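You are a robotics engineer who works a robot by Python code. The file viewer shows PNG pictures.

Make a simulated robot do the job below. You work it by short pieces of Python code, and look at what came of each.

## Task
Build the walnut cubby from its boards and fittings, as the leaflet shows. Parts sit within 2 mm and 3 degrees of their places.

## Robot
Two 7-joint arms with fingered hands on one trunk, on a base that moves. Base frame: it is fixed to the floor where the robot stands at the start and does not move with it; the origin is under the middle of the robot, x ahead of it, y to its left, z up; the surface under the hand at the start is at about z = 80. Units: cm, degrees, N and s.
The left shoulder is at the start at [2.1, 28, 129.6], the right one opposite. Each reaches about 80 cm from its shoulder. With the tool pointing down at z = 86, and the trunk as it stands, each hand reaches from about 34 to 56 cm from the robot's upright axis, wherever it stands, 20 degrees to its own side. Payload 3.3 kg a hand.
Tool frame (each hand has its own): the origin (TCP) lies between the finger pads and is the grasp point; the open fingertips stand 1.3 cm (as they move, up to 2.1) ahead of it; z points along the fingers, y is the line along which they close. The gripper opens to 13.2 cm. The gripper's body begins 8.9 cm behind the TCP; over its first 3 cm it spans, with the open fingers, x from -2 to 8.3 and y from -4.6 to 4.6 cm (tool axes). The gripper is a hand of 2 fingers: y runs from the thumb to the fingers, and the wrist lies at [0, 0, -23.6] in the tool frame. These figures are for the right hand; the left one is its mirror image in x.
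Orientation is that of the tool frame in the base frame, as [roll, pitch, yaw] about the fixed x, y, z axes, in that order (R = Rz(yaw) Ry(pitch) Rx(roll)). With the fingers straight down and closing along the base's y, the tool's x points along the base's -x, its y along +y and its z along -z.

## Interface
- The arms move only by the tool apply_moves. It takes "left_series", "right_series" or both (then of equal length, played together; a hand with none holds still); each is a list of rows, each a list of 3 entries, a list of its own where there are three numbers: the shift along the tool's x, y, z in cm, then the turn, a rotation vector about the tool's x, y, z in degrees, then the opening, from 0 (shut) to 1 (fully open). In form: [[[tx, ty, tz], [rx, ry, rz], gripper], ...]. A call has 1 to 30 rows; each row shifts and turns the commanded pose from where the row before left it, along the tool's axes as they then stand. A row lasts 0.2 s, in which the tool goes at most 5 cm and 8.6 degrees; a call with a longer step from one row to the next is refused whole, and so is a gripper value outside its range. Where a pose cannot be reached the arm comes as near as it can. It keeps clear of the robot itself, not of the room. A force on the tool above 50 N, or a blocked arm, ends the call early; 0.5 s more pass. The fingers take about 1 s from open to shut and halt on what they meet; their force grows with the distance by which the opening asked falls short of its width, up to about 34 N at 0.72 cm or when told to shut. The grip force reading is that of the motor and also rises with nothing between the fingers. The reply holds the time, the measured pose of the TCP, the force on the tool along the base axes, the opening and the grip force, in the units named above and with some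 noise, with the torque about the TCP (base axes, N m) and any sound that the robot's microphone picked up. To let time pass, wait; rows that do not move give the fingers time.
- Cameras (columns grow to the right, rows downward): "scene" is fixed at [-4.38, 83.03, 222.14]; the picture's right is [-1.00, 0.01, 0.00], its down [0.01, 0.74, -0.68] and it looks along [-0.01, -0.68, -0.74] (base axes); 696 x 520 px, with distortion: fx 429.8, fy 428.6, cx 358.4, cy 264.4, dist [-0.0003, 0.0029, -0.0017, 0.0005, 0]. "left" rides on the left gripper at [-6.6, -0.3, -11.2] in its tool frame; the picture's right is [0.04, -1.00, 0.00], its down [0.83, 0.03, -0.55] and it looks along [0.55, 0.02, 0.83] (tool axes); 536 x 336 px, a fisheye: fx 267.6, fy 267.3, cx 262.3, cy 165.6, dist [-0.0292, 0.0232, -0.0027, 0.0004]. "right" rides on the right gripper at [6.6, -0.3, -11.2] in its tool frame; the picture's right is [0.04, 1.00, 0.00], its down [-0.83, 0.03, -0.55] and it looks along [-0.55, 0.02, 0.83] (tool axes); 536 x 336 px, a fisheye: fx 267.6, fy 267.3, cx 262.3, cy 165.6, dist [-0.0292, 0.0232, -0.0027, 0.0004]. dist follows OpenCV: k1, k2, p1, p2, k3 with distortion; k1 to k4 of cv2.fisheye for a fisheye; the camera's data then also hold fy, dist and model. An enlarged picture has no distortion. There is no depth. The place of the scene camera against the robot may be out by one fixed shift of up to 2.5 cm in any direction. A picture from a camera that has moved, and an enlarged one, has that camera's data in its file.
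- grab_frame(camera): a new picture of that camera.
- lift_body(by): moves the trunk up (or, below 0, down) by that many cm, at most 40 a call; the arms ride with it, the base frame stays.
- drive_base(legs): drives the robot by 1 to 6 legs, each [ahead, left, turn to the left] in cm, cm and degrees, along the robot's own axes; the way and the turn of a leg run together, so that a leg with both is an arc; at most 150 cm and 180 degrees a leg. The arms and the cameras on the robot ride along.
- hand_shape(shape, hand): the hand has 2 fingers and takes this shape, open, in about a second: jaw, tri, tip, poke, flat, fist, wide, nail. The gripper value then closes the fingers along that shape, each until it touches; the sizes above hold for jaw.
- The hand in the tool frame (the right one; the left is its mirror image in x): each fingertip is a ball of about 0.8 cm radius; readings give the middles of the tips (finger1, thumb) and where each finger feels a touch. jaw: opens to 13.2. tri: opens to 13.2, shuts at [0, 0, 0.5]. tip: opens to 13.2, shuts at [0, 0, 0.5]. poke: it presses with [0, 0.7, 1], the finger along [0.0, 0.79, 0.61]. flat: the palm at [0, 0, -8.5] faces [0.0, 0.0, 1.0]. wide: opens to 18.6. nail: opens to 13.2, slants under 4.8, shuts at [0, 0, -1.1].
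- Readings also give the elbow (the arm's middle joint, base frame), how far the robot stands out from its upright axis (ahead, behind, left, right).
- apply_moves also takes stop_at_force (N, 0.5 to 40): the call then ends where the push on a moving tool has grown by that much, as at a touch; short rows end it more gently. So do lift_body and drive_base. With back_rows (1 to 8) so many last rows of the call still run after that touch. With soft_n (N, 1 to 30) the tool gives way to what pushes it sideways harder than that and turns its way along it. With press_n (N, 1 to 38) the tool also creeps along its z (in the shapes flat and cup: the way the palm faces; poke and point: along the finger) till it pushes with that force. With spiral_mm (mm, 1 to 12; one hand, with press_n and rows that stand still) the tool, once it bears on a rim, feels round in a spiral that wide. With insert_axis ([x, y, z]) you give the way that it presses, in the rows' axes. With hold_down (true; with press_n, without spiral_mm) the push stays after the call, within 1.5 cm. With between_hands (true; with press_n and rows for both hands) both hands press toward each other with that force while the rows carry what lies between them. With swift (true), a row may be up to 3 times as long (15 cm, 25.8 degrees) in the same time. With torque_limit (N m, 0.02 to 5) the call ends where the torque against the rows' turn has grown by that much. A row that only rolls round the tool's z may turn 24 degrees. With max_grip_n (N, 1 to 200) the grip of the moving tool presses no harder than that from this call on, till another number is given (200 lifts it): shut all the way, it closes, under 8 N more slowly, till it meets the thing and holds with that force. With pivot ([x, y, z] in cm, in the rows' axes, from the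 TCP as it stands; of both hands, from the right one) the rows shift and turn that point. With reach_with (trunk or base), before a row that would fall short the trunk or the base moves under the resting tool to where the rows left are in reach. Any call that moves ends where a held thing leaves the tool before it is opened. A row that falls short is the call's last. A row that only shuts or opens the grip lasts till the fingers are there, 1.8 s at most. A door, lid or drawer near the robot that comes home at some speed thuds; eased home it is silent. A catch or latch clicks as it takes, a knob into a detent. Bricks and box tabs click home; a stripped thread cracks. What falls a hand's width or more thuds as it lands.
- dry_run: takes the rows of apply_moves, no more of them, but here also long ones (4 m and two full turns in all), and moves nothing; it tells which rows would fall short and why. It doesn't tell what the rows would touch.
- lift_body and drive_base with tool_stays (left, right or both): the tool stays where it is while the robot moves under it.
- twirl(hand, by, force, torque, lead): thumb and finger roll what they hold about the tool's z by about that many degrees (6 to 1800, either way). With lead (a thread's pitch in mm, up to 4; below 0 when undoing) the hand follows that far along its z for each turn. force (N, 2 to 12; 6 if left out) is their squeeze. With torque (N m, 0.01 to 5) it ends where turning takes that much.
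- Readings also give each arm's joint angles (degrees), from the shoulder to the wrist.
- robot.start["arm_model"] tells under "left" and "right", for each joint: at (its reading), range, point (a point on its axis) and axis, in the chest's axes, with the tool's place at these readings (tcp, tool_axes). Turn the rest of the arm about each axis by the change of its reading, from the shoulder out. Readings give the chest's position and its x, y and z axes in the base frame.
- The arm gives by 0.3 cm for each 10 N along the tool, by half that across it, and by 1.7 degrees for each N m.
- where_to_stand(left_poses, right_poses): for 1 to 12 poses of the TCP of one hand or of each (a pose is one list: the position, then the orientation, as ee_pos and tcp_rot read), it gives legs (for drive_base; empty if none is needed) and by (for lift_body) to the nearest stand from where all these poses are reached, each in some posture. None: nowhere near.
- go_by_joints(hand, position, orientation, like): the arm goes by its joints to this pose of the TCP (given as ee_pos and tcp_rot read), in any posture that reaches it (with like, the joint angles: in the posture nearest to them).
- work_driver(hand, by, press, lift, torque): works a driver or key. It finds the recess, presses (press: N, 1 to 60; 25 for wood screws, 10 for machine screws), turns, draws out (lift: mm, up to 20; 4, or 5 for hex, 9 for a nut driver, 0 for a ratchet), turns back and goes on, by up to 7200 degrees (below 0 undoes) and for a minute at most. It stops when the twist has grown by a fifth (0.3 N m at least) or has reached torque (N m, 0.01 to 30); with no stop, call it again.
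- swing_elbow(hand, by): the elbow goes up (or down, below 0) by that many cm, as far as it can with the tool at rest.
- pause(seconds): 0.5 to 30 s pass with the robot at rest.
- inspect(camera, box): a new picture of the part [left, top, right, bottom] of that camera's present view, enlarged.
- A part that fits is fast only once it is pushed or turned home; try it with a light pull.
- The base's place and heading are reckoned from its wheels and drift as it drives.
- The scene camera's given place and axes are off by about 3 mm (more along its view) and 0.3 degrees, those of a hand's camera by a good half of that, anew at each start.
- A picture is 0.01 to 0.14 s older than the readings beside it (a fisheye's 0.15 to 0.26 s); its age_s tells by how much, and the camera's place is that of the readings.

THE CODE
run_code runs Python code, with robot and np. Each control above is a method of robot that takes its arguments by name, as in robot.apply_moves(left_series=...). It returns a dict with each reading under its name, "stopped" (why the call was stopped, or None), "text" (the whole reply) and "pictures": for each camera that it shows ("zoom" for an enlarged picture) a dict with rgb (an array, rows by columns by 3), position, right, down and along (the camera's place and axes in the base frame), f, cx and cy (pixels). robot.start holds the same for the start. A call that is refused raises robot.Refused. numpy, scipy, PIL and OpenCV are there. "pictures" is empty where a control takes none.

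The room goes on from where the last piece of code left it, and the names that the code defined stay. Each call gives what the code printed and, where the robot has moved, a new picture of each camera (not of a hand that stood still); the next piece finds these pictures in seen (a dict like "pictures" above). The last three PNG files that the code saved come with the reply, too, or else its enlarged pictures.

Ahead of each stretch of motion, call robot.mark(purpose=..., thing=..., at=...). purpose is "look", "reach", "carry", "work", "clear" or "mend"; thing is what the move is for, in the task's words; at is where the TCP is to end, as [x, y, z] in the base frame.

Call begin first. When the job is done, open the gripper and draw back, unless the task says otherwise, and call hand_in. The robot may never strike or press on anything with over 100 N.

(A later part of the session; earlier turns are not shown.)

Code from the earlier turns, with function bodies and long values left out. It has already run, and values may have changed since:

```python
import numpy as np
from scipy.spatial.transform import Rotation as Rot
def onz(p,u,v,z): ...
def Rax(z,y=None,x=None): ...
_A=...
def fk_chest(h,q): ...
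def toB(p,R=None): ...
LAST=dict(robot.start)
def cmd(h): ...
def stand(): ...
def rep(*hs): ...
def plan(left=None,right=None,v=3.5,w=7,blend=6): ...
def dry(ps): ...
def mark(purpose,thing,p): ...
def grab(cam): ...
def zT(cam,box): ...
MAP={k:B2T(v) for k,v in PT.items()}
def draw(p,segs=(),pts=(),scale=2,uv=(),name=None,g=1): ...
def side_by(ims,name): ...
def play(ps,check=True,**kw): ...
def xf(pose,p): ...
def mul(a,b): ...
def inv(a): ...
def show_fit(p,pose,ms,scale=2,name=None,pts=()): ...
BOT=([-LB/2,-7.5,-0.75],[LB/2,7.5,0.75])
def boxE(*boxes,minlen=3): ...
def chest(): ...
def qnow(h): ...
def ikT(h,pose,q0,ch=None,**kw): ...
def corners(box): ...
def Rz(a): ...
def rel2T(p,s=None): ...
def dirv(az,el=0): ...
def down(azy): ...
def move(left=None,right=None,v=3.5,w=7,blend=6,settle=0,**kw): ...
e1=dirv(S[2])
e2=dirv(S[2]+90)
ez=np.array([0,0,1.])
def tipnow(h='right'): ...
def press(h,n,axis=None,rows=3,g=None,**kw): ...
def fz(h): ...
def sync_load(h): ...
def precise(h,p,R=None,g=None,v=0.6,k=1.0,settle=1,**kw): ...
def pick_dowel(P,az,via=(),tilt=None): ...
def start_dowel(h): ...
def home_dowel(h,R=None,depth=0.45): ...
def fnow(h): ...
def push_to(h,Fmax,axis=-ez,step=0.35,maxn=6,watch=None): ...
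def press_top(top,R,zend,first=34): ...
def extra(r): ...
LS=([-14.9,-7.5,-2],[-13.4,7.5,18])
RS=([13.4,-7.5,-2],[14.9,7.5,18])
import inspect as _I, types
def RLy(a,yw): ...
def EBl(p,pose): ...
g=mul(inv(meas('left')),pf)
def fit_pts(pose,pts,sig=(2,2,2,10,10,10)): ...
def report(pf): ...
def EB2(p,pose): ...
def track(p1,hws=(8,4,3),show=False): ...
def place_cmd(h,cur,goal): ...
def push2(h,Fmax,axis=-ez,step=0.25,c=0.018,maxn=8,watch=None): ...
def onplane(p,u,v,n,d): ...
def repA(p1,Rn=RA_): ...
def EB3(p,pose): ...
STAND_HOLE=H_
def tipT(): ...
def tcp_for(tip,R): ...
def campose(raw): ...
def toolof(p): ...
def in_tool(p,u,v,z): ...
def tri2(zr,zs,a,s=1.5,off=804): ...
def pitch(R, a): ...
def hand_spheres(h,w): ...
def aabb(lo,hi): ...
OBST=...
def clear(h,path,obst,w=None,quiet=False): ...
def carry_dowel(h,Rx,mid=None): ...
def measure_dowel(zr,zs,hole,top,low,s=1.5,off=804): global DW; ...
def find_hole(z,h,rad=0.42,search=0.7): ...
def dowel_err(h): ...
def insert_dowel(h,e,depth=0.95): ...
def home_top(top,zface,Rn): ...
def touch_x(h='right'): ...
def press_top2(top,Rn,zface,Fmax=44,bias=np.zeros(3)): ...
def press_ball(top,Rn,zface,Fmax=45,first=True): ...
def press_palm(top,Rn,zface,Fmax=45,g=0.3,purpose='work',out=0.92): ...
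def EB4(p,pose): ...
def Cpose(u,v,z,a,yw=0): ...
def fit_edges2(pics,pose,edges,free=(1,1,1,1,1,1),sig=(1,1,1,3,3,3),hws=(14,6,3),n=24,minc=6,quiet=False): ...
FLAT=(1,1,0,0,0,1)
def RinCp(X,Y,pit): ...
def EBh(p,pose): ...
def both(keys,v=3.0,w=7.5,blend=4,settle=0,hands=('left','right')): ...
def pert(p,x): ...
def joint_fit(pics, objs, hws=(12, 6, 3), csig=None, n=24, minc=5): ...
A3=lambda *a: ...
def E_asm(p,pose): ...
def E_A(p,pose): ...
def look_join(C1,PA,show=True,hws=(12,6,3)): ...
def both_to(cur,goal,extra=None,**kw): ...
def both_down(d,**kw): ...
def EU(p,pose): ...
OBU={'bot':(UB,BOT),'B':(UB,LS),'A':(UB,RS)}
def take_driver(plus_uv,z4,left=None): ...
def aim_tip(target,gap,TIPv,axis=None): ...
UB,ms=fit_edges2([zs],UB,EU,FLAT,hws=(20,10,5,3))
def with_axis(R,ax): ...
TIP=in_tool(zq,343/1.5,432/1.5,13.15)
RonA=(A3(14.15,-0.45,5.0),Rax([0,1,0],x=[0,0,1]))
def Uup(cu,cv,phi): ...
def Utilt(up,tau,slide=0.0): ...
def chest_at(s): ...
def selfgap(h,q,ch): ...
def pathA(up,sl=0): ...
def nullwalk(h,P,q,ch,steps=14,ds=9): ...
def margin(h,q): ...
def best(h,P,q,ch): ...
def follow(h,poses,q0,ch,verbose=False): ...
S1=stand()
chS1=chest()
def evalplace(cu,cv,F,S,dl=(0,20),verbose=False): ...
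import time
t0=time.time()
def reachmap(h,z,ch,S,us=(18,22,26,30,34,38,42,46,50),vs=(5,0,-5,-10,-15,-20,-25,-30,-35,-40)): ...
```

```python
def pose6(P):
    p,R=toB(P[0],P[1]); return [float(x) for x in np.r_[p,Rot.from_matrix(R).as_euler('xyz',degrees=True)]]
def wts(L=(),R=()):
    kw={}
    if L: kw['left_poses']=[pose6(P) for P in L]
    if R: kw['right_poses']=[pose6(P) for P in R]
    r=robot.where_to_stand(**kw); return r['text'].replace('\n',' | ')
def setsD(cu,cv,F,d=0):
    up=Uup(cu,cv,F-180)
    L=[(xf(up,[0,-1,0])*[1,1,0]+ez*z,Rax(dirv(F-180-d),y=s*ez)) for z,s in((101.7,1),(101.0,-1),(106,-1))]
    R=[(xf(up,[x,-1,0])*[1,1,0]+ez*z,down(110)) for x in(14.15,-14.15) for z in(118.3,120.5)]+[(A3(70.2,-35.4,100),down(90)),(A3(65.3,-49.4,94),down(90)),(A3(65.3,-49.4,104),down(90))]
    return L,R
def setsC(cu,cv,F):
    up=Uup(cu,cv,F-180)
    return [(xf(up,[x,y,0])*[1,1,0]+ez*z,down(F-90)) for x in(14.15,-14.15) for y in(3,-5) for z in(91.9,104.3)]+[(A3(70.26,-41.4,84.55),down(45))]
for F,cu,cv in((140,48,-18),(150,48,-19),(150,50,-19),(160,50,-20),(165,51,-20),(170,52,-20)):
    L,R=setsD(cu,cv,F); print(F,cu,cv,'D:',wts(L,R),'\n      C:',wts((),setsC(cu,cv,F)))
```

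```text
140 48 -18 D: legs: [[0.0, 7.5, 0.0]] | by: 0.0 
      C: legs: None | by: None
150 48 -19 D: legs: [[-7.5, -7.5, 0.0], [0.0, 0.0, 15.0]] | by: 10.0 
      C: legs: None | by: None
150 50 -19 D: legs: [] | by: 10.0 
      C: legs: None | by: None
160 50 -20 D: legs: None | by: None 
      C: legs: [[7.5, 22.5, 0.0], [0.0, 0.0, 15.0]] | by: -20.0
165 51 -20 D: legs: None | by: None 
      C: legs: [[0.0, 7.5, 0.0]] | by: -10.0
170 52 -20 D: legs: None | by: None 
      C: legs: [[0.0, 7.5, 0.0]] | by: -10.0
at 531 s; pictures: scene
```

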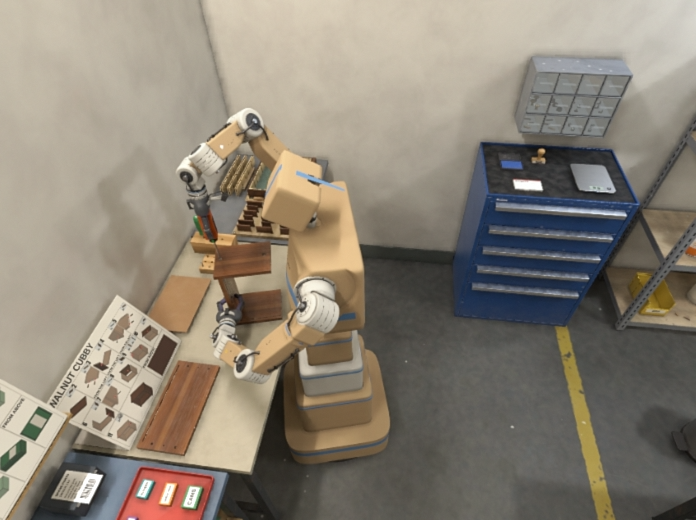

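```python
import time
rep()
print(RonA,UB,TIP,STAND_HOLE,e1,e2)
```

```text
L p [ 48.68 -15.31  90.11] z [0.235, -0.957, -0.171] y [-0.972, -0.236, -0.016] | lag [ 0.27 -0.26  0.85] [-0.5 -0.  -0.2] | F [-0.4  0.8  4.9] M [0.02 0.03 0.01] open 1.09 grip 33.9 q [ 46   9 -87  62 -13  31 -53]
R p [ 49.24 -17.16 123.23] z [-0.015, 0.047, -0.999] y [-0.368, 0.928, 0.049] | lag [0. 0. 0.] [0. 0. 0.] | F [-0.7 -0.5 -2.8] M [ 0.05 -0.   -0.03] open 3.8 grip 34.5 q [ 149   12 -119   93  -70   56   71]
t 531.4 stand [ 10.94 -11.96  15.12 127.71] stopped the driver has come to a stand: the screw is home, or wants a harder push
(array([14.15, -0.45,  5.  ]), array([[0., 1., 0.],
       [0., 0., 1.],
       [1., 0., 0.]])) (array([ 48.87, -15.84,  94.95]), array([[ 0.  , -0.27, -0.96],
       [ 0.  ,  0.96, -0.27],
       [ 1.  ,  0.  ,  0.  ]])) [ 0.22 -0.27 13.15] [ 65.37 -49.25  87.02] [0.97 0.26 0.  ] [-0.26  0.97  0.  ]
at 531 s; pictures: none, as the robot has not moved
```

```python
s=grab('scene'); 
from PIL import Image
Image.fromarray(s['rgb']).resize((1392,1040)).save('s.png')
z=zT('right',[180,20,350,170]); Image.fromarray(z['rgb']).save('r.png')
```

```text
at 531 s; pictures: s.png, r.png
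```

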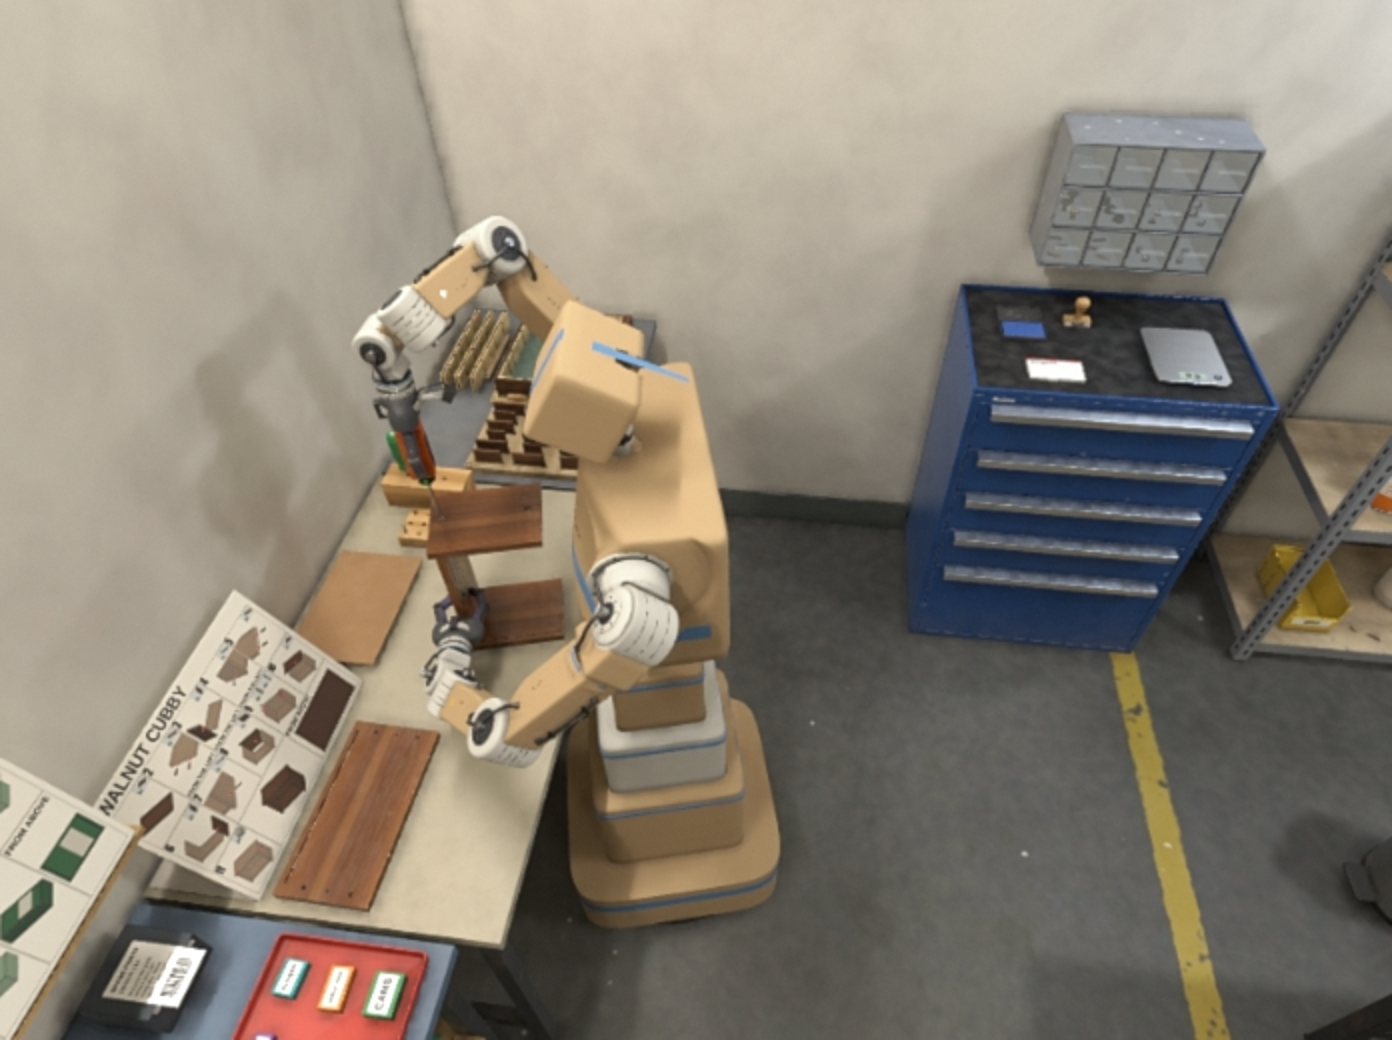

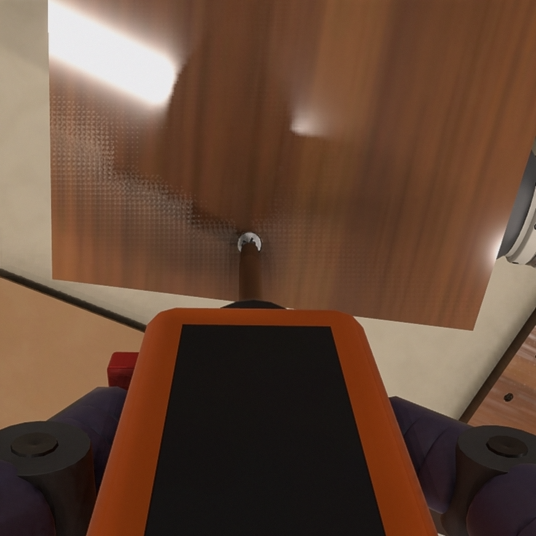

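```python
p,R=cmd('right'); Rd=down(90)
over=tcp_for(STAND_HOLE+ez*1,Rd); print(over)
way=[(p+ez*3,R,0),(A3(50,-28,125.5),Rot.from_rotvec(0.5*Rot.from_matrix(Rd@R.T).as_rotvec()).as_matrix()@R,0),(A3(59,-43,114),Rd,0),(over+ez*3,Rd,0),(over,Rd,0)]
ps=plan(right=way,v=3.5,blend=4); dry(ps)
tips=np.array([x[0]+x[1]@TIP for x in ps['right']]); print(tips.round(1))
print([ (xf(UB,c)).round(1) for c in corners(RS)])
```

```text
[ 65.59 -48.97 101.17]
dry(17): every row is in reach
right fingertips at the last pose, as now bent (base frame): [[59.3, -55.1, 100.9], [58.6, -60.1, 100.9]]
[[ 48.9 -16.9 111.2]
 [ 49.  -18.  112.9]
 [ 49.3 -21.4 112.8]
 [ 49.6 -24.8 112.5]
 [ 50.2 -28.  111.8]
 [ 51.4 -30.8 110.3]
 [ 52.8 -33.2 108.5]
 [ 54.2 -35.6 106.6]
 [ 55.7 -38.  104.8]
 [ 57.1 -40.4 103. ]
 [ 58.6 -42.6 101. ]
 [ 60.2 -44.5  98.8]
 [ 61.8 -46.   96.3]
 [ 63.4 -47.5  93.9]
 [ 65.  -48.9  91.3]
 [ 65.4 -49.2  89.1]
 [ 65.4 -49.2  88. ]]
[array([ 52.8, -22.5, 108.4]), array([ 33.5, -27.9, 108.4]), array([ 48.8,  -8.1, 108.4]), array([ 29.5, -13.4, 108.4]), array([ 52.8, -22.5, 109.9]), array([ 33.5, -27.9, 109.9]), array([ 48.8,  -8.1, 109.9]), array([ 29.5, -13.4, 109.9])]
at 531 s; pictures: scene
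```

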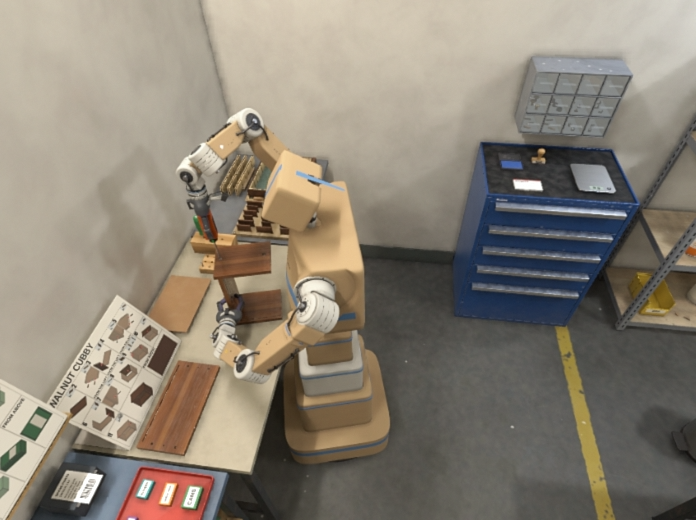

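```python
mark('carry','electric screwdriver',over)
ps['right']+= [ps['right'][-1]]
play(ps)
rep('right')
z=zT('right',[232,50,296,114]); t=toolof(z)
tip=xf(t,TIP); print('tip',tip,'hole',STAND_HOLE)
draw(z,pts=[tip,STAND_HOLE],scale=1.5,name='z.png')
```

```text
R p [ 65.75 -48.96 101.36] z [-0.002, -0.002, -1.0] y [-0.0, 1.0, -0.002] | lag [0.16 0.01 0.19] [-0.1  0.1  0. ] | F [ 0.2  0.1 -3.5] M [ 0.02 -0.04  0.  ] open 3.8 grip 34.0 q [ 117   47 -136   67  -73   26   33]
t 535.8 stand [ 10.94 -11.96  15.12 127.79] stopped None
tip [ 65.57 -49.25  88.17] hole [ 65.37 -49.25  87.02]
at 536 s; pictures: scene, right, z.png
```

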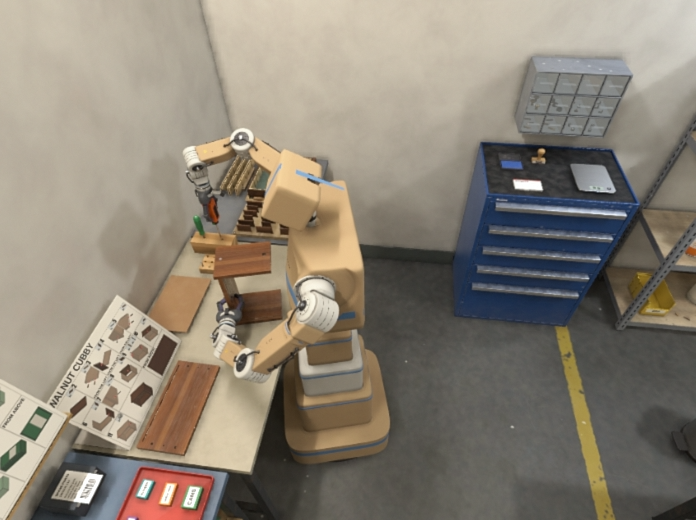

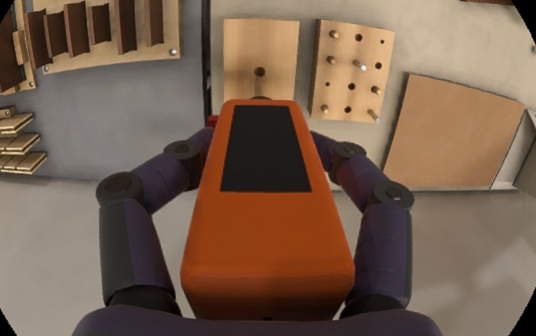

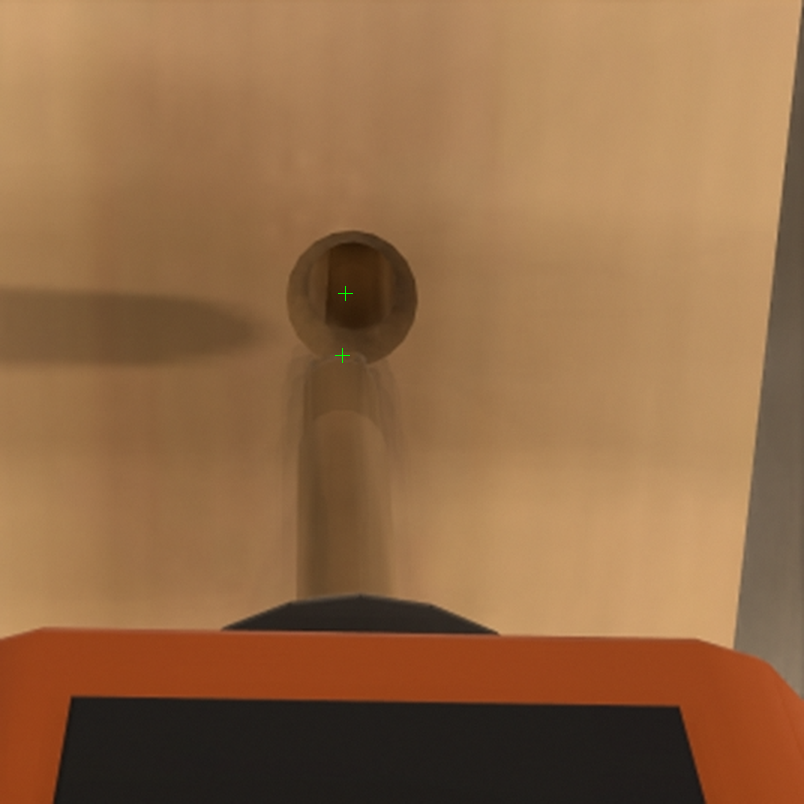

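```python
h=onz(z,352/1.5,297/1.5,87.02); e=h-tip; e[2]=0; print(h,e)
p,R=cmd('right'); mark('carry','electric screwdriver',np.r_[(p+e)[:2],94.0])
move(right=[(p+e-ez*0.8,R,0),(np.r_[(p+e)[:2],94.45],R,0)],v=2.0,blend=0.5,settle=0)
rep('right')
p,R=cmd('right'); r=play({'right':[(p-ez*0.25*(i+1),R,0) for i in range(4)]},check=False,stop_at_force=4); rep('right')
```

```text
[ 65.4  -49.19  87.02] [-0.18  0.06  0.  ]
R p [ 65.44 -49.02  94.58] z [0.002, -0.005, -1.0] y [0.001, 1.0, -0.005] | lag [ 0.02 -0.11  0.13] [-0.3 -0.1 -0.1] | F [ 0.2 -2.   0.4] M [-0.1   0.01 -0.02] open 3.8 grip 34.3 q [ 106   48 -130   67  -68   20   34]
t 537.5 stand [ 10.94 -11.96  15.12 127.22] stopped None
>> stopped in row 4 (right hand): the force on the tool changed by as much as was asked; the commanded pose now lies on the row's line, as far along as the tool got
R p [ 65.55 -48.92  94.02] z [0.0, -0.002, -1.0] y [-0.0, 1.0, -0.002] | lag [0. 0. 0.] [0. 0. 0.] | F [-2.4 -1.2 -1.9] M [-0.04  0.06 -0.02] open 3.8 grip 34.0 q [ 105   48 -130   67  -67   20   34]
t 538.9 stand [ 10.93 -11.97  15.12 127.2 ] stopped stopped in row 4 (right hand): the force on the tool changed by as much as was asked; the commanded pose now lies on the row's line, as far along as the tool got
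at 539 s; pictures: scene, right
```

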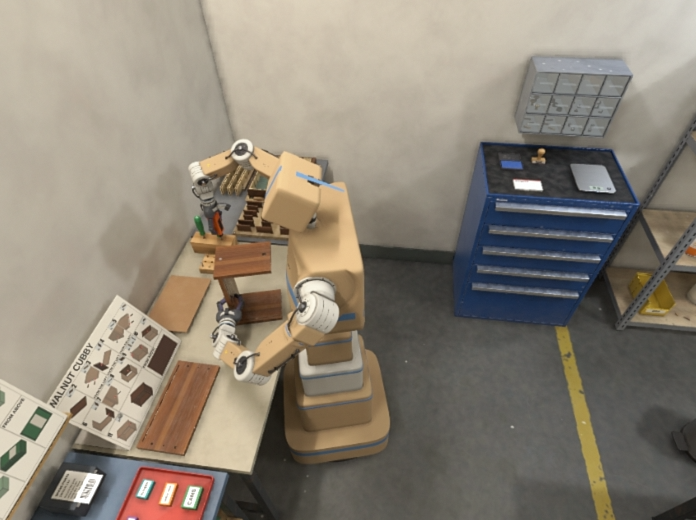

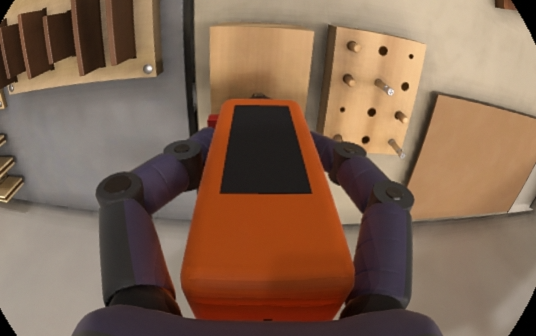

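```python
G0=mul(UB,RonA); print(G0)
def tipway(cu,cv,F,slide=10,t0=82):
    up=Uup(cu,cv,F-180)
    out=[]
    for tau in [t0,70,58,46,34,22,10,0]:
        s=-slide*min(1,tau/40.)
        out.append(Utilt(up,tau,s))
    return out
for (cu,cv,F) in [(50,-19,150),(48,-18,160),(46,-18,180)]:
    W=tipway(cu,cv,F); P=[mul(w,RonA) for w in W]
    print((cu,cv,F),[p[0].round(1).tolist() for p in P])
    print('  tip only',wts(R=P[::2]+P[-1:]))
    print('  with grasp',wts(R=[G0]+P[::2]+P[-1:]))
print([ (j['range']) for j in robot.start['arm_model']['right']['joints']] if 'joints' in robot.start['arm_model']['right'] else robot.start['arm_model']['right'])
```

```text
(array([ 44.18, -17.61, 109.1 ]), array([[-0.96,  0.  , -0.27],
       [-0.27,  0.  ,  0.96],
       [ 0.  ,  1.  ,  0.  ]]))
(50, -19, 150) [[53.5, -12.0, 109.8], [50.4, -17.4, 109.7], [47.3, -22.7, 108.4], [44.5, -27.6, 105.8], [42.7, -30.7, 102.1], [42.2, -31.7, 97.4], [42.1, -31.8, 92.0], [42.5, -31.0, 87.1]]
code166:12: UserWarning: Gimbal lock detected. Setting third angle to zero since it is not possible to uniquely determine all angles.
  print('  tip only',wts(R=P[::2]+P[-1:]))
  tip only legs: [[0.0, 30.0, 0.0]] | by: 0.0
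code166:13: UserWarning: Gimbal lock detected. Setting third angle to zero since it is not possible to uniquely determine all angles.
  print('  with grasp',wts(R=[G0]+P[::2]+P[-1:]))
  with grasp legs: [[0.0, 30.0, 0.0]] | by: 0.0
(48, -18, 160) [[50.2, -10.5, 109.8], [48.1, -16.4, 109.7], [46.0, -22.1, 108.4], [44.1, -27.5, 105.8], [42.9, -30.8, 102.1], [42.5, -31.9, 97.4], [42.4, -31.9, 92.0], [42.7, -31.1, 87.1]]
  tip only legs: [[-7.5, 22.5, 0.0]] | by: 0.0
  with grasp legs: [[-7.5, 22.5, 0.0]] | by: 0.0
(46, -18, 180) [[45.5, -10.2, 109.8], [45.5, -16.5, 109.7], [45.6, -22.6, 108.4], [45.6, -28.2, 105.8], [45.6, -31.8, 102.1], [45.6, -32.9, 97.4], [45.6, -33.0, 92.0], [45.6, -32.2, 87.1]]
  tip only legs: [[-15.0, 15.0, 0.0]] | by: 0.0
  with grasp legs: [[-7.5, 7.5, 0.0], [0.0, 0.0, 15.0]] | by: 10.0
{'at': [-18.67, 133.83, 25.49, 126.15, -62.84, 31.69, 61.44], 'range': [[-66.0, 170.0], [-23.0, 147.0], [-147.0, 147.0], [2.0, 144.0], [-84.0, 84.0], [-115.0, 115.0], [-172.0, 172.0]], 'point': [[1.62, -21.14, 0.14], [1.62, -27.75, 0.15], [3.54, -34.04, 5.9], [10.72, -47.87, 19.34], [25.52, -35.84, 13.28], [28.86, -37.64, 7.31], [28.92, -37.66, 1.81]], 'axis': [[0.0, -1.0, 0.0021], [-0.9483, 0.0007, 0.3174], [0.2198, -0.72, 0.6583], [-0.2014, 0.6268, 0.7527], [0.7406, -0.4056, 0.5358], [0.4785, 0.8781, 0.0033], [0.0124, -0.003, -0.9999]], 'slides': [False, False, False, False, False, False, False], 'tcp': [29.15, -37.71, -16.32], 'tool_axes': [[-0.9999, 0.0004, -0.0124], [0.0005, 1.0, -0.003], [0.0124, -0.003, -0.9999]]}
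at 539 s; pictures: scene
```

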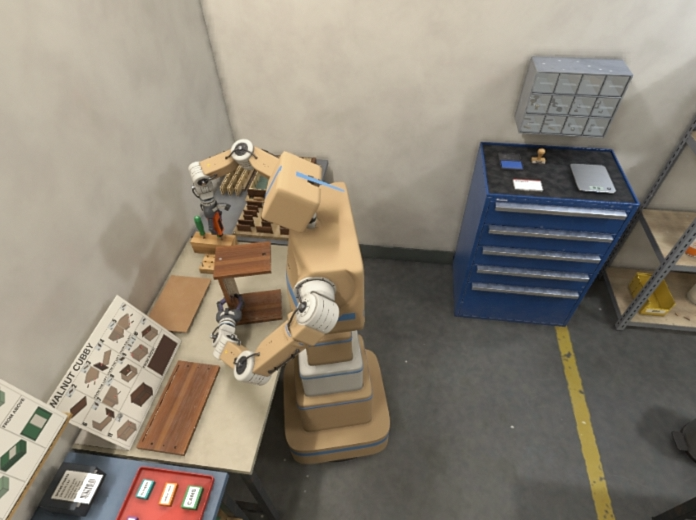

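```python
import warnings; warnings.filterwarnings('ignore')
def yawway(U0,U1,n=8,rise=2.5,bulge=(0,0,0)):
    g0,g1=mul(U0,RonA),mul(U1,RonA); out=[]
    a0=np.degrees(np.arctan2(g0[1][1,2],g0[1][0,2])); a1=np.degrees(np.arctan2(g1[1][1,2],g1[1][0,2]))
    res=Rot.from_matrix((Rz(a1-a0)@g0[1]).T@g1[1]).as_rotvec()
    for t in np.linspace(0,1,n+1):
        p=g0[0]*(1-t)+g1[0]*t+ez*rise+np.array(bulge)*4*t*(1-t)
        out.append((p,Rz((a1-a0)*t)@g0[1]@Rot.from_rotvec(res*t).as_matrix()))
    return out
W=tipway(50,-19,150); P=[G0]+yawway(UB,W[0])+[mul(w,RonA) for w in W]
for s in [(3.1,17,15,127.3),(3.1,17,15,122),(0,15,10,124),(0,12,15,124),(3,20,5,124),(-3,12,10,124),(0,20,15,122),(5,15,5,124)]:
    ch=chest_at(s); bestq=None
    res=[]
    for q0 in [qnow('right'),[40,10,-80,70,0,30,60],[60,40,-100,70,-30,60,0],[20,20,-60,60,0,-60,-60]]:
        q,e,m_=ikT('right',G0,np.array(q0,float),ch,iters=80)
        if e<0.3: 
            w,qe=follow('right',P,q,ch); res.append((w.tolist(),np.round(q).astype(int).tolist(),np.round(qe).astype(int).tolist()))
    print(s); [print('   ',x) for x in res[:2]]
print(LAST.keys()); print(LAST.get('stands out'), [ (k,v) for k,v in LAST.items() if 'stand' in k])
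```

```text
(3.1, 17, 15, 127.3)
    ([0.9, 0.0, 1.0], [52, 75, -83, 53, 6, 112, 64], [-31, 10, 2, 89, 49, 14, 121])
    ([0.9, 0.0, 1.0], [51, 75, -81, 53, 7, 112, 65], [-31, 10, 2, 89, 49, 14, 121])
(3.1, 17, 15, 122)
    ([7.9, 0.0, 0.5], [57, 81, -80, 61, 5, 110, 72], [-37, 8, 8, 106, 43, 8, 113])
    ([7.9, 0.0, 0.5], [54, 81, -76, 61, 7, 110, 74], [-37, 8, 8, 106, 43, 8, 113])
(0, 15, 10, 124)
    ([63.7, 0.0, 3.1], [68, 61, -90, 42, 5, 114, 72], [-24, 14, -5, 95, 50, 5, 112])
    ([63.7, 0.0, 3.1], [68, 61, -90, 42, 5, 114, 72], [-24, 14, -5, 95, 50, 5, 112])
(0, 12, 15, 124)
    ([1.6, 0.0, -0.6], [63, 74, -87, 61, 5, 104, 70], [-28, 9, -4, 99, 53, 7, 110])
    ([2.1, 0.0, -0.6], [61, 74, -85, 61, 7, 104, 73], [-28, 9, -4, 99, 53, 7, 110])
(3, 20, 5, 124)
(-3, 12, 10, 124)
    ([0.0, 0.3, 1.2], [71, 53, -91, 33, 3, 115, 72], [-17, 11, -8, 93, 50, 5, 108])
    ([0.0, 0.3, 1.2], [71, 53, -91, 33, 3, 115, 72], [-17, 11, -8, 93, 50, 5, 108])
(0, 20, 15, 122)
(5, 15, 5, 124)
    ([1.8, 0.0, -0.3], [70, 65, -94, 57, 9, 107, 74], [-27, 14, -9, 99, 50, 8, 111])
    ([1.8, 0.0, -0.3], [70, 65, -93, 57, 9, 108, 75], [-27, 14, -9, 99, 50, 8, 111])
dict_keys(['stopped', 'text', 'clock', 'left_ee_pos', 'left_tcp_rot', 'left_wrist_force', 'left_ft_torque', 'left_opening', 'left_grip_force', 'left_shape', 'left_fingertips', 'left_joint angles', 'left_elbow', 'right_ee_pos', 'right_tcp_rot', 'right_wrist_force', 'right_ft_torque', 'right_opening', 'right_grip_force', 'right_shape', 'right_fingertips', 'right_joint angles', 'right_elbow', 'trunk travel left (down, up)', 'robot x, y, heading', 'stands out', 'chest position', 'chest axes', 'pictures', 'arm_model', "left joints allow a turn about the tool's z of", 'stopped in row 6 (left hand)', 'left hand out of reach, approached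 as far as the arm can', 'stopped in row 9 (left hand)', 'stopped in row 5 (left hand)', "right joints allow a turn about the tool's z of", 'stopped in row 7 (left hand)', 'stopped in row 6 (right hand)', 'stops so far', 'stopped in row 4 (right hand)', 'turned', 'stopped in row 8 (right hand)', 'left_touch', 'right_touch'])
[47.6, 30.9, 36.6, 56.7] [('stands out', [47.6, 30.9, 36.6, 56.7])]
at 539 s; pictures: none, as the robot has not moved
```

```python
for s in [(0,14,15,127),(-3,12,10,124)]:
    ch=chest_at(s); q,e,m_=ikT('right',G0,qnow('right'),ch,iters=80); print(s); follow('right',P,q,ch,verbose=True)
```

```text
(0, 14, 15, 127)
    [ 44.2 -17.6 109.1] [ 61  69 -89  50   1 110  62] e0.0 m5 gap32.0
    [ 44.2 -17.6 111.6] [ 65  73 -90  55   0 108  65] e0.0 m6 gap32.7
    [ 45.3 -16.9 111.7] [ 13  82 -34  74   0  86  68] e0.0 m29 gap34.3
    [ 46.5 -16.2 111.8] [-26  67  30  90 -42  60  47] e0.0 m40 gap32.3
    [ 47.7 -15.5 111.9] [-29  49  43 108 -42  35  54] e0.0 m35 gap29.1
    [ 48.8 -14.8 111.9] [-15  26  53 123 -59   8  54] e0.0 m20 gap20.5
    [ 50.  -14.1 112. ] [  2   1  63 136 -75 -16  50] e0.0 m8 gap10.4
    [ 51.2 -13.4 112.1] [-19  13  13 141   3 -35  21] e0.0 m2 gap13.1
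    [ 52.3 -12.7 112.2] [  4  19 -33 138  77 -30 -24] e0.0 m6 gap9.1
    [ 53.5 -12.  112.3] [ 10  -7 -24 123  74 -12 -36] e0.0 m9 gap1.7
    [ 53.5 -12.  109.8] [  8  -6 -24 120  73 -11 -29] e0.0 m11 gap2.0
    [ 50.4 -17.4 109.7] [ -2   0 -19 131  69 -15 -17] e0.0 m12 gap5.0
    [ 47.3 -22.7 108.4] [-10  15 -21 137  76 -19   5] e0.0 m7 gap9.8
    [ 44.5 -27.6 105.8] [-25  23 -14 136  72 -18  35] e0.0 m8 gap13.2
    [ 42.7 -30.7 102.1] [-34  23  -7 128  64 -13  62] e0.0 m15 gap15.8
    [ 42.2 -31.7  97.4] [-35  17  -3 118  56  -5  83] e0.0 m26 gap14.5
    [ 42.1 -31.8  92. ] [-31  10   3 104  47   5  99] e0.0 m32 gap11.2
    [ 42.5 -31.   87.1] [-25   7   1  89  48  13 115] e0.0 m30 gap10.5
(-3, 12, 10, 124)
    [ 44.2 -17.6 109.1] [ 73  53 -95  33  -2 115  66] e0.0 m0 gap28.0
    [ 44.2 -17.6 111.6] [ 76  56 -95  39  -3 112  69] e0.0 m2 gap29.0
    [ 45.3 -16.9 111.7] [ 64  72 -80  67   3  85  77] e0.0 m30 gap32.6
    [ 46.5 -16.2 111.8] [ 12  74 -13  87 -24  58  62] e0.0 m57 gap33.0
    [ 47.7 -15.5 111.9] [ -7  57  22 105 -39  29  60] e0.0 m39 gap30.6
    [ 48.8 -14.8 111.9] [ -1  33  35 120 -55  -1  58] e0.0 m24 gap22.9
    [ 50.  -14.1 112. ] [  8   7  42 131 -65 -28  50] e0.0 m12 gap12.2
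    [ 51.2 -13.4 112.1] [ 30  57 -66 135  71 -47  20] e0.0 m9 gap14.0
    [ 52.3 -12.7 112.2] [ 14   5 -27 128  65 -35 -29] e0.0 m16 gap6.3
    [ 53.5 -12.  112.3] [ 26  -7 -32 109  82 -18 -34] e0.0 m1 gap2.1
    [ 53.5 -12.  109.8] [ 21  -9 -28 108  75 -14 -29] e0.0 m9 gap1.2
    [ 50.4 -17.4 109.7] [ 13  -4 -24 122  72 -18 -21] e0.0 m12 gap2.9
    [ 47.3 -22.7 108.4] [  3   2 -18 130  67 -23  -4] e0.0 m13 gap6.1
    [ 44.5 -27.6 105.8] [ -6  19 -21 133  73 -25  22] e0.0 m11 gap11.6
    [ 42.7 -30.7 102.1] [-17  22 -14 128  64 -21  50] e0.0 m15 gap13.6
    [ 42.2 -31.7  97.4] [-21  19 -10 119  57 -13  72] e0.0 m24 gap14.5
    [ 42.1 -31.8  92. ] [-21  12  -5 107  48  -3  91] e0.0 m34 gap12.5
    [ 42.5 -31.   87.1] [-17  11  -8  93  50   5 108] e0.0 m33 gap11.9
at 539 s; pictures: none, as the robot has not moved
```

```python
W=tipway(50,-19,150,slide=13); P=[G0]+yawway(UB,W[0])+[mul(w,RonA) for w in W]
res=[]
t0=time.time()
for u in(-6,-2,2):
  for v in (14,20,26):
    for hd in(-5,5,15):
        s=(u,v,hd,127); ch=chest_at(s)
        leg=Rz(-hd)@A3(28.5-u,40-v,0)
        q,e,m_=ikT('right',P[4],np.array([-10,60,10,90,-30,50,55.]),ch,iters=60)
        if e>0.3: continue
        w,qe=follow('right',P[4::1],q,ch); res.append((min(w[1]/4,w[2]) if w[0]<0.3 else -9,s,w.tolist(),leg[:2].round().tolist()))
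for r in sorted(res,key=lambda r:-r[0])[:10]: print(r)
print(time.time()-t0)
```

```text
(np.float64(7.9), (-6, 26, -5, 127), [0.0, 31.6, 9.9], [33.0, 17.0])
(np.float64(7.3), (-6, 26, 5, 127), [0.0, 29.2, 11.0], [36.0, 11.0])
(np.float64(7.225), (-2, 26, -5, 127), [0.0, 28.9, 8.9], [29.0, 17.0])
(np.float64(6.0), (-6, 20, 5, 127), [0.0, 24.0, 6.4], [36.0, 17.0])
(np.float64(5.6), (-6, 20, -5, 127), [0.0, 22.4, 5.7], [33.0, 23.0])
(np.float64(5.475), (2, 26, -5, 127), [0.0, 21.9, 6.9], [25.0, 16.0])
(np.float64(5.05), (-2, 26, 5, 127), [0.0, 20.2, 10.3], [32.0, 11.0])
(np.float64(4.875), (-6, 26, 15, 127), [0.0, 19.5, 14.6], [37.0, 5.0])
(np.float64(4.45), (-2, 20, -5, 127), [0.0, 17.8, 5.9], [29.0, 23.0])
(np.float64(4.375), (-2, 20, 5, 127), [0.0, 17.5, 4.8], [32.0, 17.0])
25.745978832244873
at 539 s; pictures: none, as the robot has not moved
```

```python
print({k:v[1] for k,v in OBST.items()}); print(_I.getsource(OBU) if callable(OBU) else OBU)
p,R=cmd('right')
pre=(G0[0]-G0[1][:,2]*11.5,G0[1])
mid=Rot.from_rotvec(0.55*Rot.from_matrix(pre[1]@R.T).as_rotvec()).as_matrix()@R
way=[(p,R,0.42),(p+A3(-1.5,0,0.8),R,0.44),(p+A3(-7,0,1.5),R,0.44),(A3(52,-39,104),mid,0.4),(pre[0]-G0[1][:,2]*1.5,pre[1],0.36),(pre[0],pre[1],0.36)]
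ps=plan(right=way[1:],blend=3); dry(ps)
ob=dict(OBST); ob.update(OBU(UB) if callable(OBU) else {}); clear('right',ps['right'][3:],ob)
```

```text
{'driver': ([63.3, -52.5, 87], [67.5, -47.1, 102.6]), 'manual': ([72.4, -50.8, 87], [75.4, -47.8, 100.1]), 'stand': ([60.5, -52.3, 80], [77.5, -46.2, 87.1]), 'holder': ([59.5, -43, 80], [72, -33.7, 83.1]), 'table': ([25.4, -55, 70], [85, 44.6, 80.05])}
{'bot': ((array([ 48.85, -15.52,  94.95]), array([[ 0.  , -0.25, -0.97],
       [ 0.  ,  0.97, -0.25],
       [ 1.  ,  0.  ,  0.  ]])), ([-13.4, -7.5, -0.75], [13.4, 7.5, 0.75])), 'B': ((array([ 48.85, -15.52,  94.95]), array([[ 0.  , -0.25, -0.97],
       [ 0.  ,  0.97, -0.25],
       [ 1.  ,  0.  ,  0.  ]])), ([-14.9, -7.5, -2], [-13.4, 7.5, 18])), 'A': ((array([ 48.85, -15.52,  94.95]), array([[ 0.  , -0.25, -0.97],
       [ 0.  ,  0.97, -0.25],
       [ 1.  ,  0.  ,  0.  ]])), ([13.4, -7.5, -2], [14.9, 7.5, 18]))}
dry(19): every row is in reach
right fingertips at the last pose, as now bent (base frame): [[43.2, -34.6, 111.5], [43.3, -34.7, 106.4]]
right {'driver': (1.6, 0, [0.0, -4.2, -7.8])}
at 539 s; pictures: scene
```

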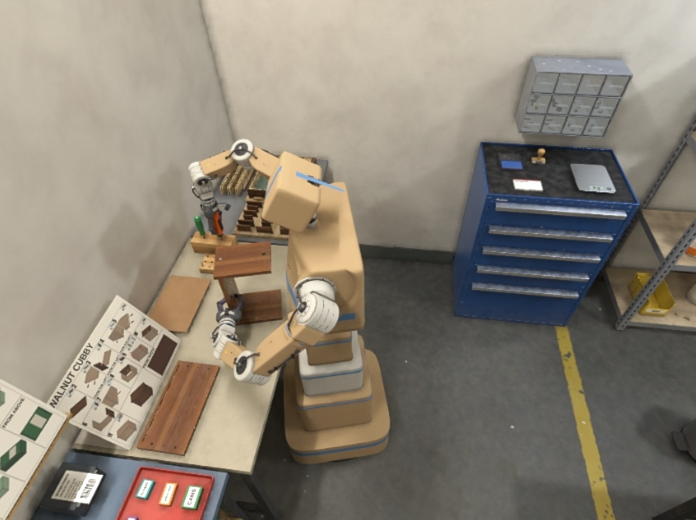

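```python
def OBUf(U): return {'bot':(U,BOT),'B':(U,LS),'A':(U,RS)}
ob=dict(OBST); ob.update(OBUf(UB)); clear('right',ps['right'][3:],ob)
mark('clear','electric screwdriver',p+A3(-7,0,1.5))
play({'right':[(p,R,0.42)]},check=False)
mark('reach','cubby side',pre[0])
move(right=way[1:],blend=3,settle=1); rep('right')
g=grab('right'); draw(g,segs=[(xf(UB,a),xf(UB,b)) for bx in (BOT,LS,RS) for a,b in boxE(bx)],name='g.png')
```

```text
right {'driver': (1.6, 0, [0.0, -4.2, -7.8]), 'bot': (5.0, 15, [0.0, -3.2, 0.5]), 'A': (3.8, 15, [0.0, 3.2, 0.5])}
R p [ 47.24 -28.75 109.15] z [-0.269, 0.963, 0.002] y [-0.006, -0.004, 1.0] | lag [-0.03 -0.06  0.05] [ 0.2 -0.4  0. ] | F [-0.4  0.1  0.8] M [ 0.02  0.01 -0.01] open 4.78 grip 0.1 q [  73   80 -109  102    8   69   61]
t 543.9 stand [ 10.94 -11.96  15.12 127.2 ] stopped None
Traceback (most recent call last):
  File "code171", line 7, in <module>
    g=grab('right'); draw(g,segs=[(xf(UB,a),xf(UB,b)) for bx in (BOT,LS,RS) for a,b in boxE(bx)],name='g.png')
                                                                                       ~~~~^^^^
TypeError: 'function' object is not iterable
at 544 s; pictures: scene, right
```

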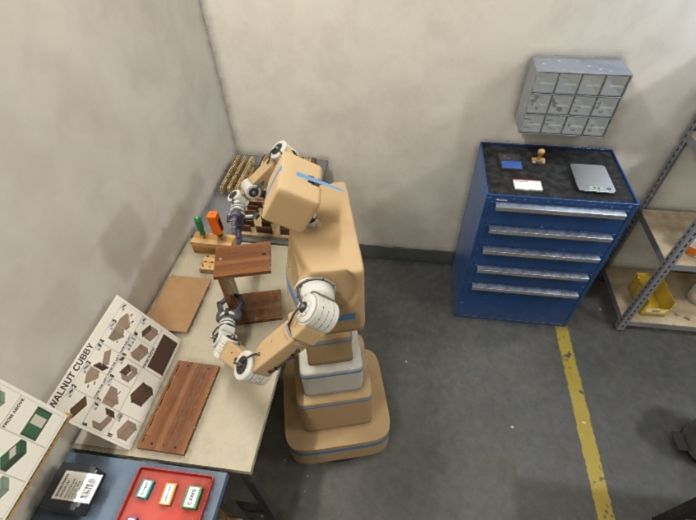

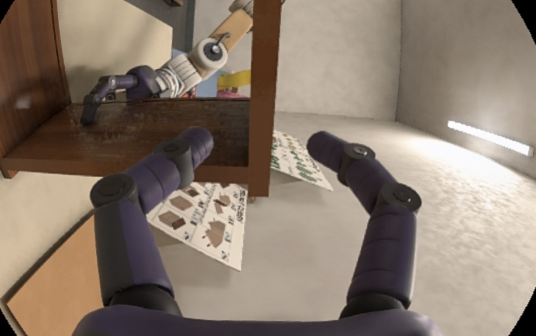

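```python
import itertools
def edges(bx):
    lo,hi=np.array(bx[0],float),np.array(bx[1],float); out=[]
    for k in range(3):
        o=[i for i in range(3) if i!=k]
        for s in itertools.product((0,1),repeat=2):
            a=lo.copy(); 
            for i,t in zip(o,s): a[i]=(lo,hi)[t][i]
            b=a.copy(); b[k]=hi[k]; out.append((a,b))
    return out
def segsU(U,boxes=None): return [(xf(U,a),xf(U,b)) for bx in (boxes or (BOT,LS,RS)) for a,b in edges(bx)]
g=grab('right'); draw(g,segs=segsU(UB),name='g.png',scale=2.5)
z=zT('right',[215,140,305,230]); draw(z,scale=1.5,name='z.png',g=0.7)
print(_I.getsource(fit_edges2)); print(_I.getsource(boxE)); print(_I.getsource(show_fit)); print(FLAT); print(len(EU))
```

```text
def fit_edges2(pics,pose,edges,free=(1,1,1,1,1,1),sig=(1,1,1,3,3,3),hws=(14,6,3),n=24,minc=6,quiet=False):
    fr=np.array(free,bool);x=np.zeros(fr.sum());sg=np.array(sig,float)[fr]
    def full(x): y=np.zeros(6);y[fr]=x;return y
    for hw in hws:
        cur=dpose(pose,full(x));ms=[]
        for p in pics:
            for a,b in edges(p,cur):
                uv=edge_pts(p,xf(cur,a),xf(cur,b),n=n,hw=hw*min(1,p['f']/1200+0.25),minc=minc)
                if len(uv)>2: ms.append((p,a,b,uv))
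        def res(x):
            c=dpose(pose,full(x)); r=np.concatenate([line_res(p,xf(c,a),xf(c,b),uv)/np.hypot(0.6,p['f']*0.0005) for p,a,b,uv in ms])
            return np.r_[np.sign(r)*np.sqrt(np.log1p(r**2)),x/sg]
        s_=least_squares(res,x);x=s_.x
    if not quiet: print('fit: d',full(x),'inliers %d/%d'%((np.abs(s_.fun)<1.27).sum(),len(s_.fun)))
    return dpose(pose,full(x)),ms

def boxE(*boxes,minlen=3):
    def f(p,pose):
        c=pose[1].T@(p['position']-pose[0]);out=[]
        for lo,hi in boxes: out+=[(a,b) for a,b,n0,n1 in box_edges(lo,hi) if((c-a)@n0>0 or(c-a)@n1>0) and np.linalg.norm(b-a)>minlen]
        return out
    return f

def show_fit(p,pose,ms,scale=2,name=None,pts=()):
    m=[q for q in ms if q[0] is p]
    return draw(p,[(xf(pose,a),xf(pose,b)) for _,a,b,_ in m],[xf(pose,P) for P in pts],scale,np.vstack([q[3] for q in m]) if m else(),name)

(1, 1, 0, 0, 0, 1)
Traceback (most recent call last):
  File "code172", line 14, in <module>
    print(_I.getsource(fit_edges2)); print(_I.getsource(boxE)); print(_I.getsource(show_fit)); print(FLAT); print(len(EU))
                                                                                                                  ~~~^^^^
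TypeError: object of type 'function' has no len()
at 544 s; pictures: g.png, z.png
```

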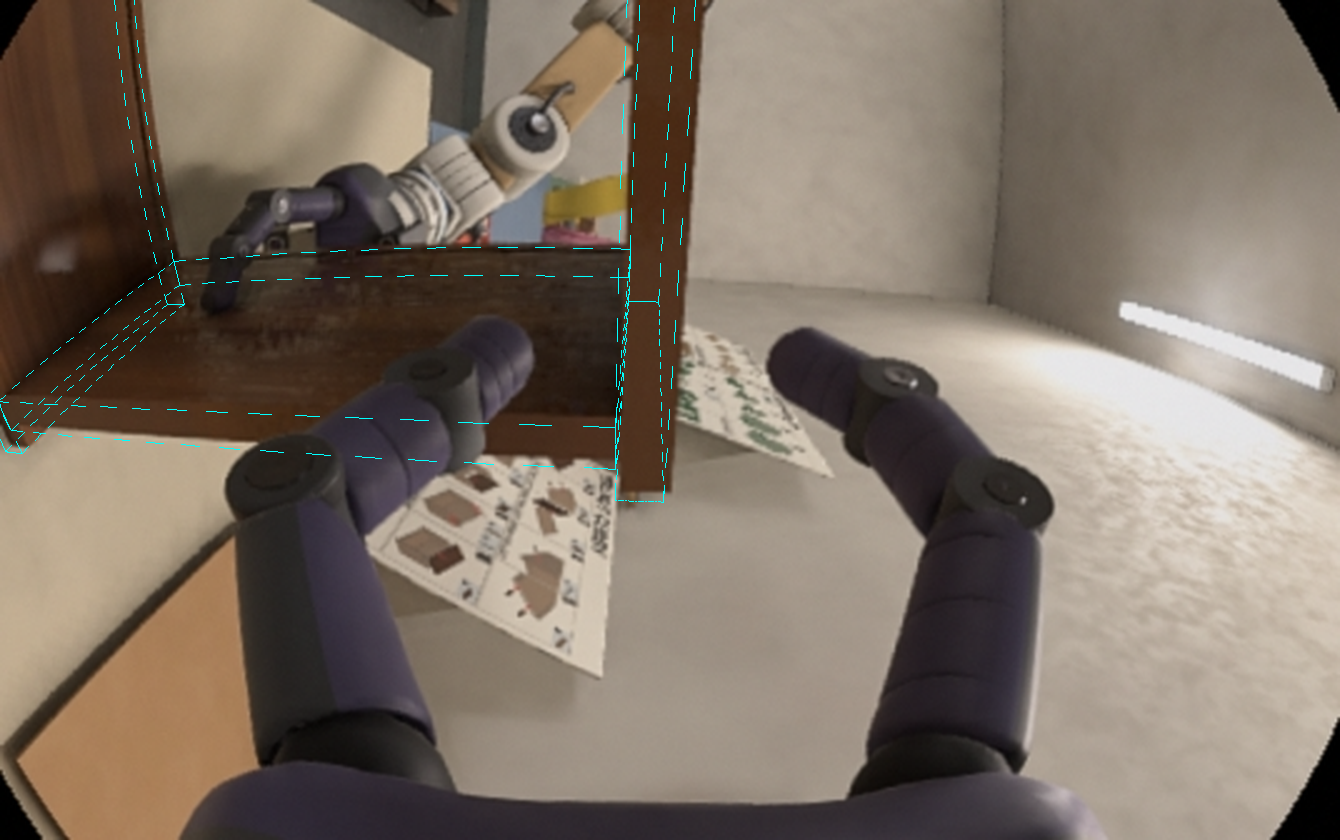

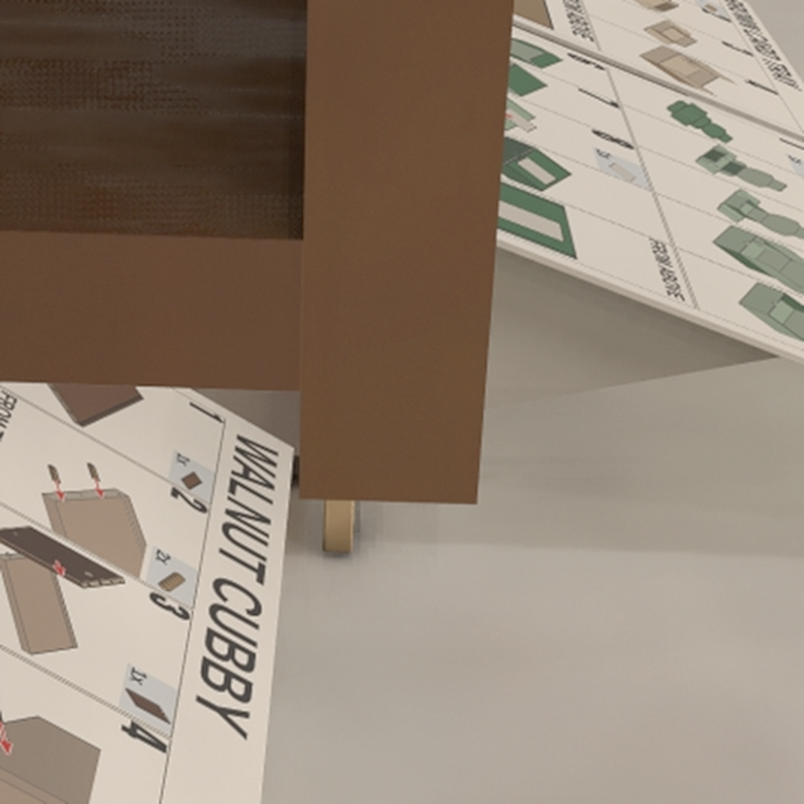

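```python
gl=grab('left'); zr=zT('right',[0,0,300,220])
U1,ms=fit_edges2([g,zr],UB,boxE(BOT,LS,RS),free=(1,1,1,0,0,1))
print(U1)
side_by([show_fit(zr,U1,ms,scale=1.5),draw(gl,segs=segsU(U1),scale=1.5)],'g.png')
print(mul(U1,RonA)[0], toolof(g)[0], cmd('right')[0])
```

```text
fit: d [-0.17  0.27  0.18  0.    0.   -0.36] inliers 194/257
(array([ 48.7 , -15.56,  95.13]), array([[ 0.  , -0.26, -0.96],
       [ 0.  ,  0.96, -0.26],
       [ 1.  ,  0.  ,  0.  ]]))
[ 43.99 -17.31 109.28] [ 47.14 -28.54 109.27] [ 47.26 -28.69 109.1 ]
at 544 s; pictures: g.png
```

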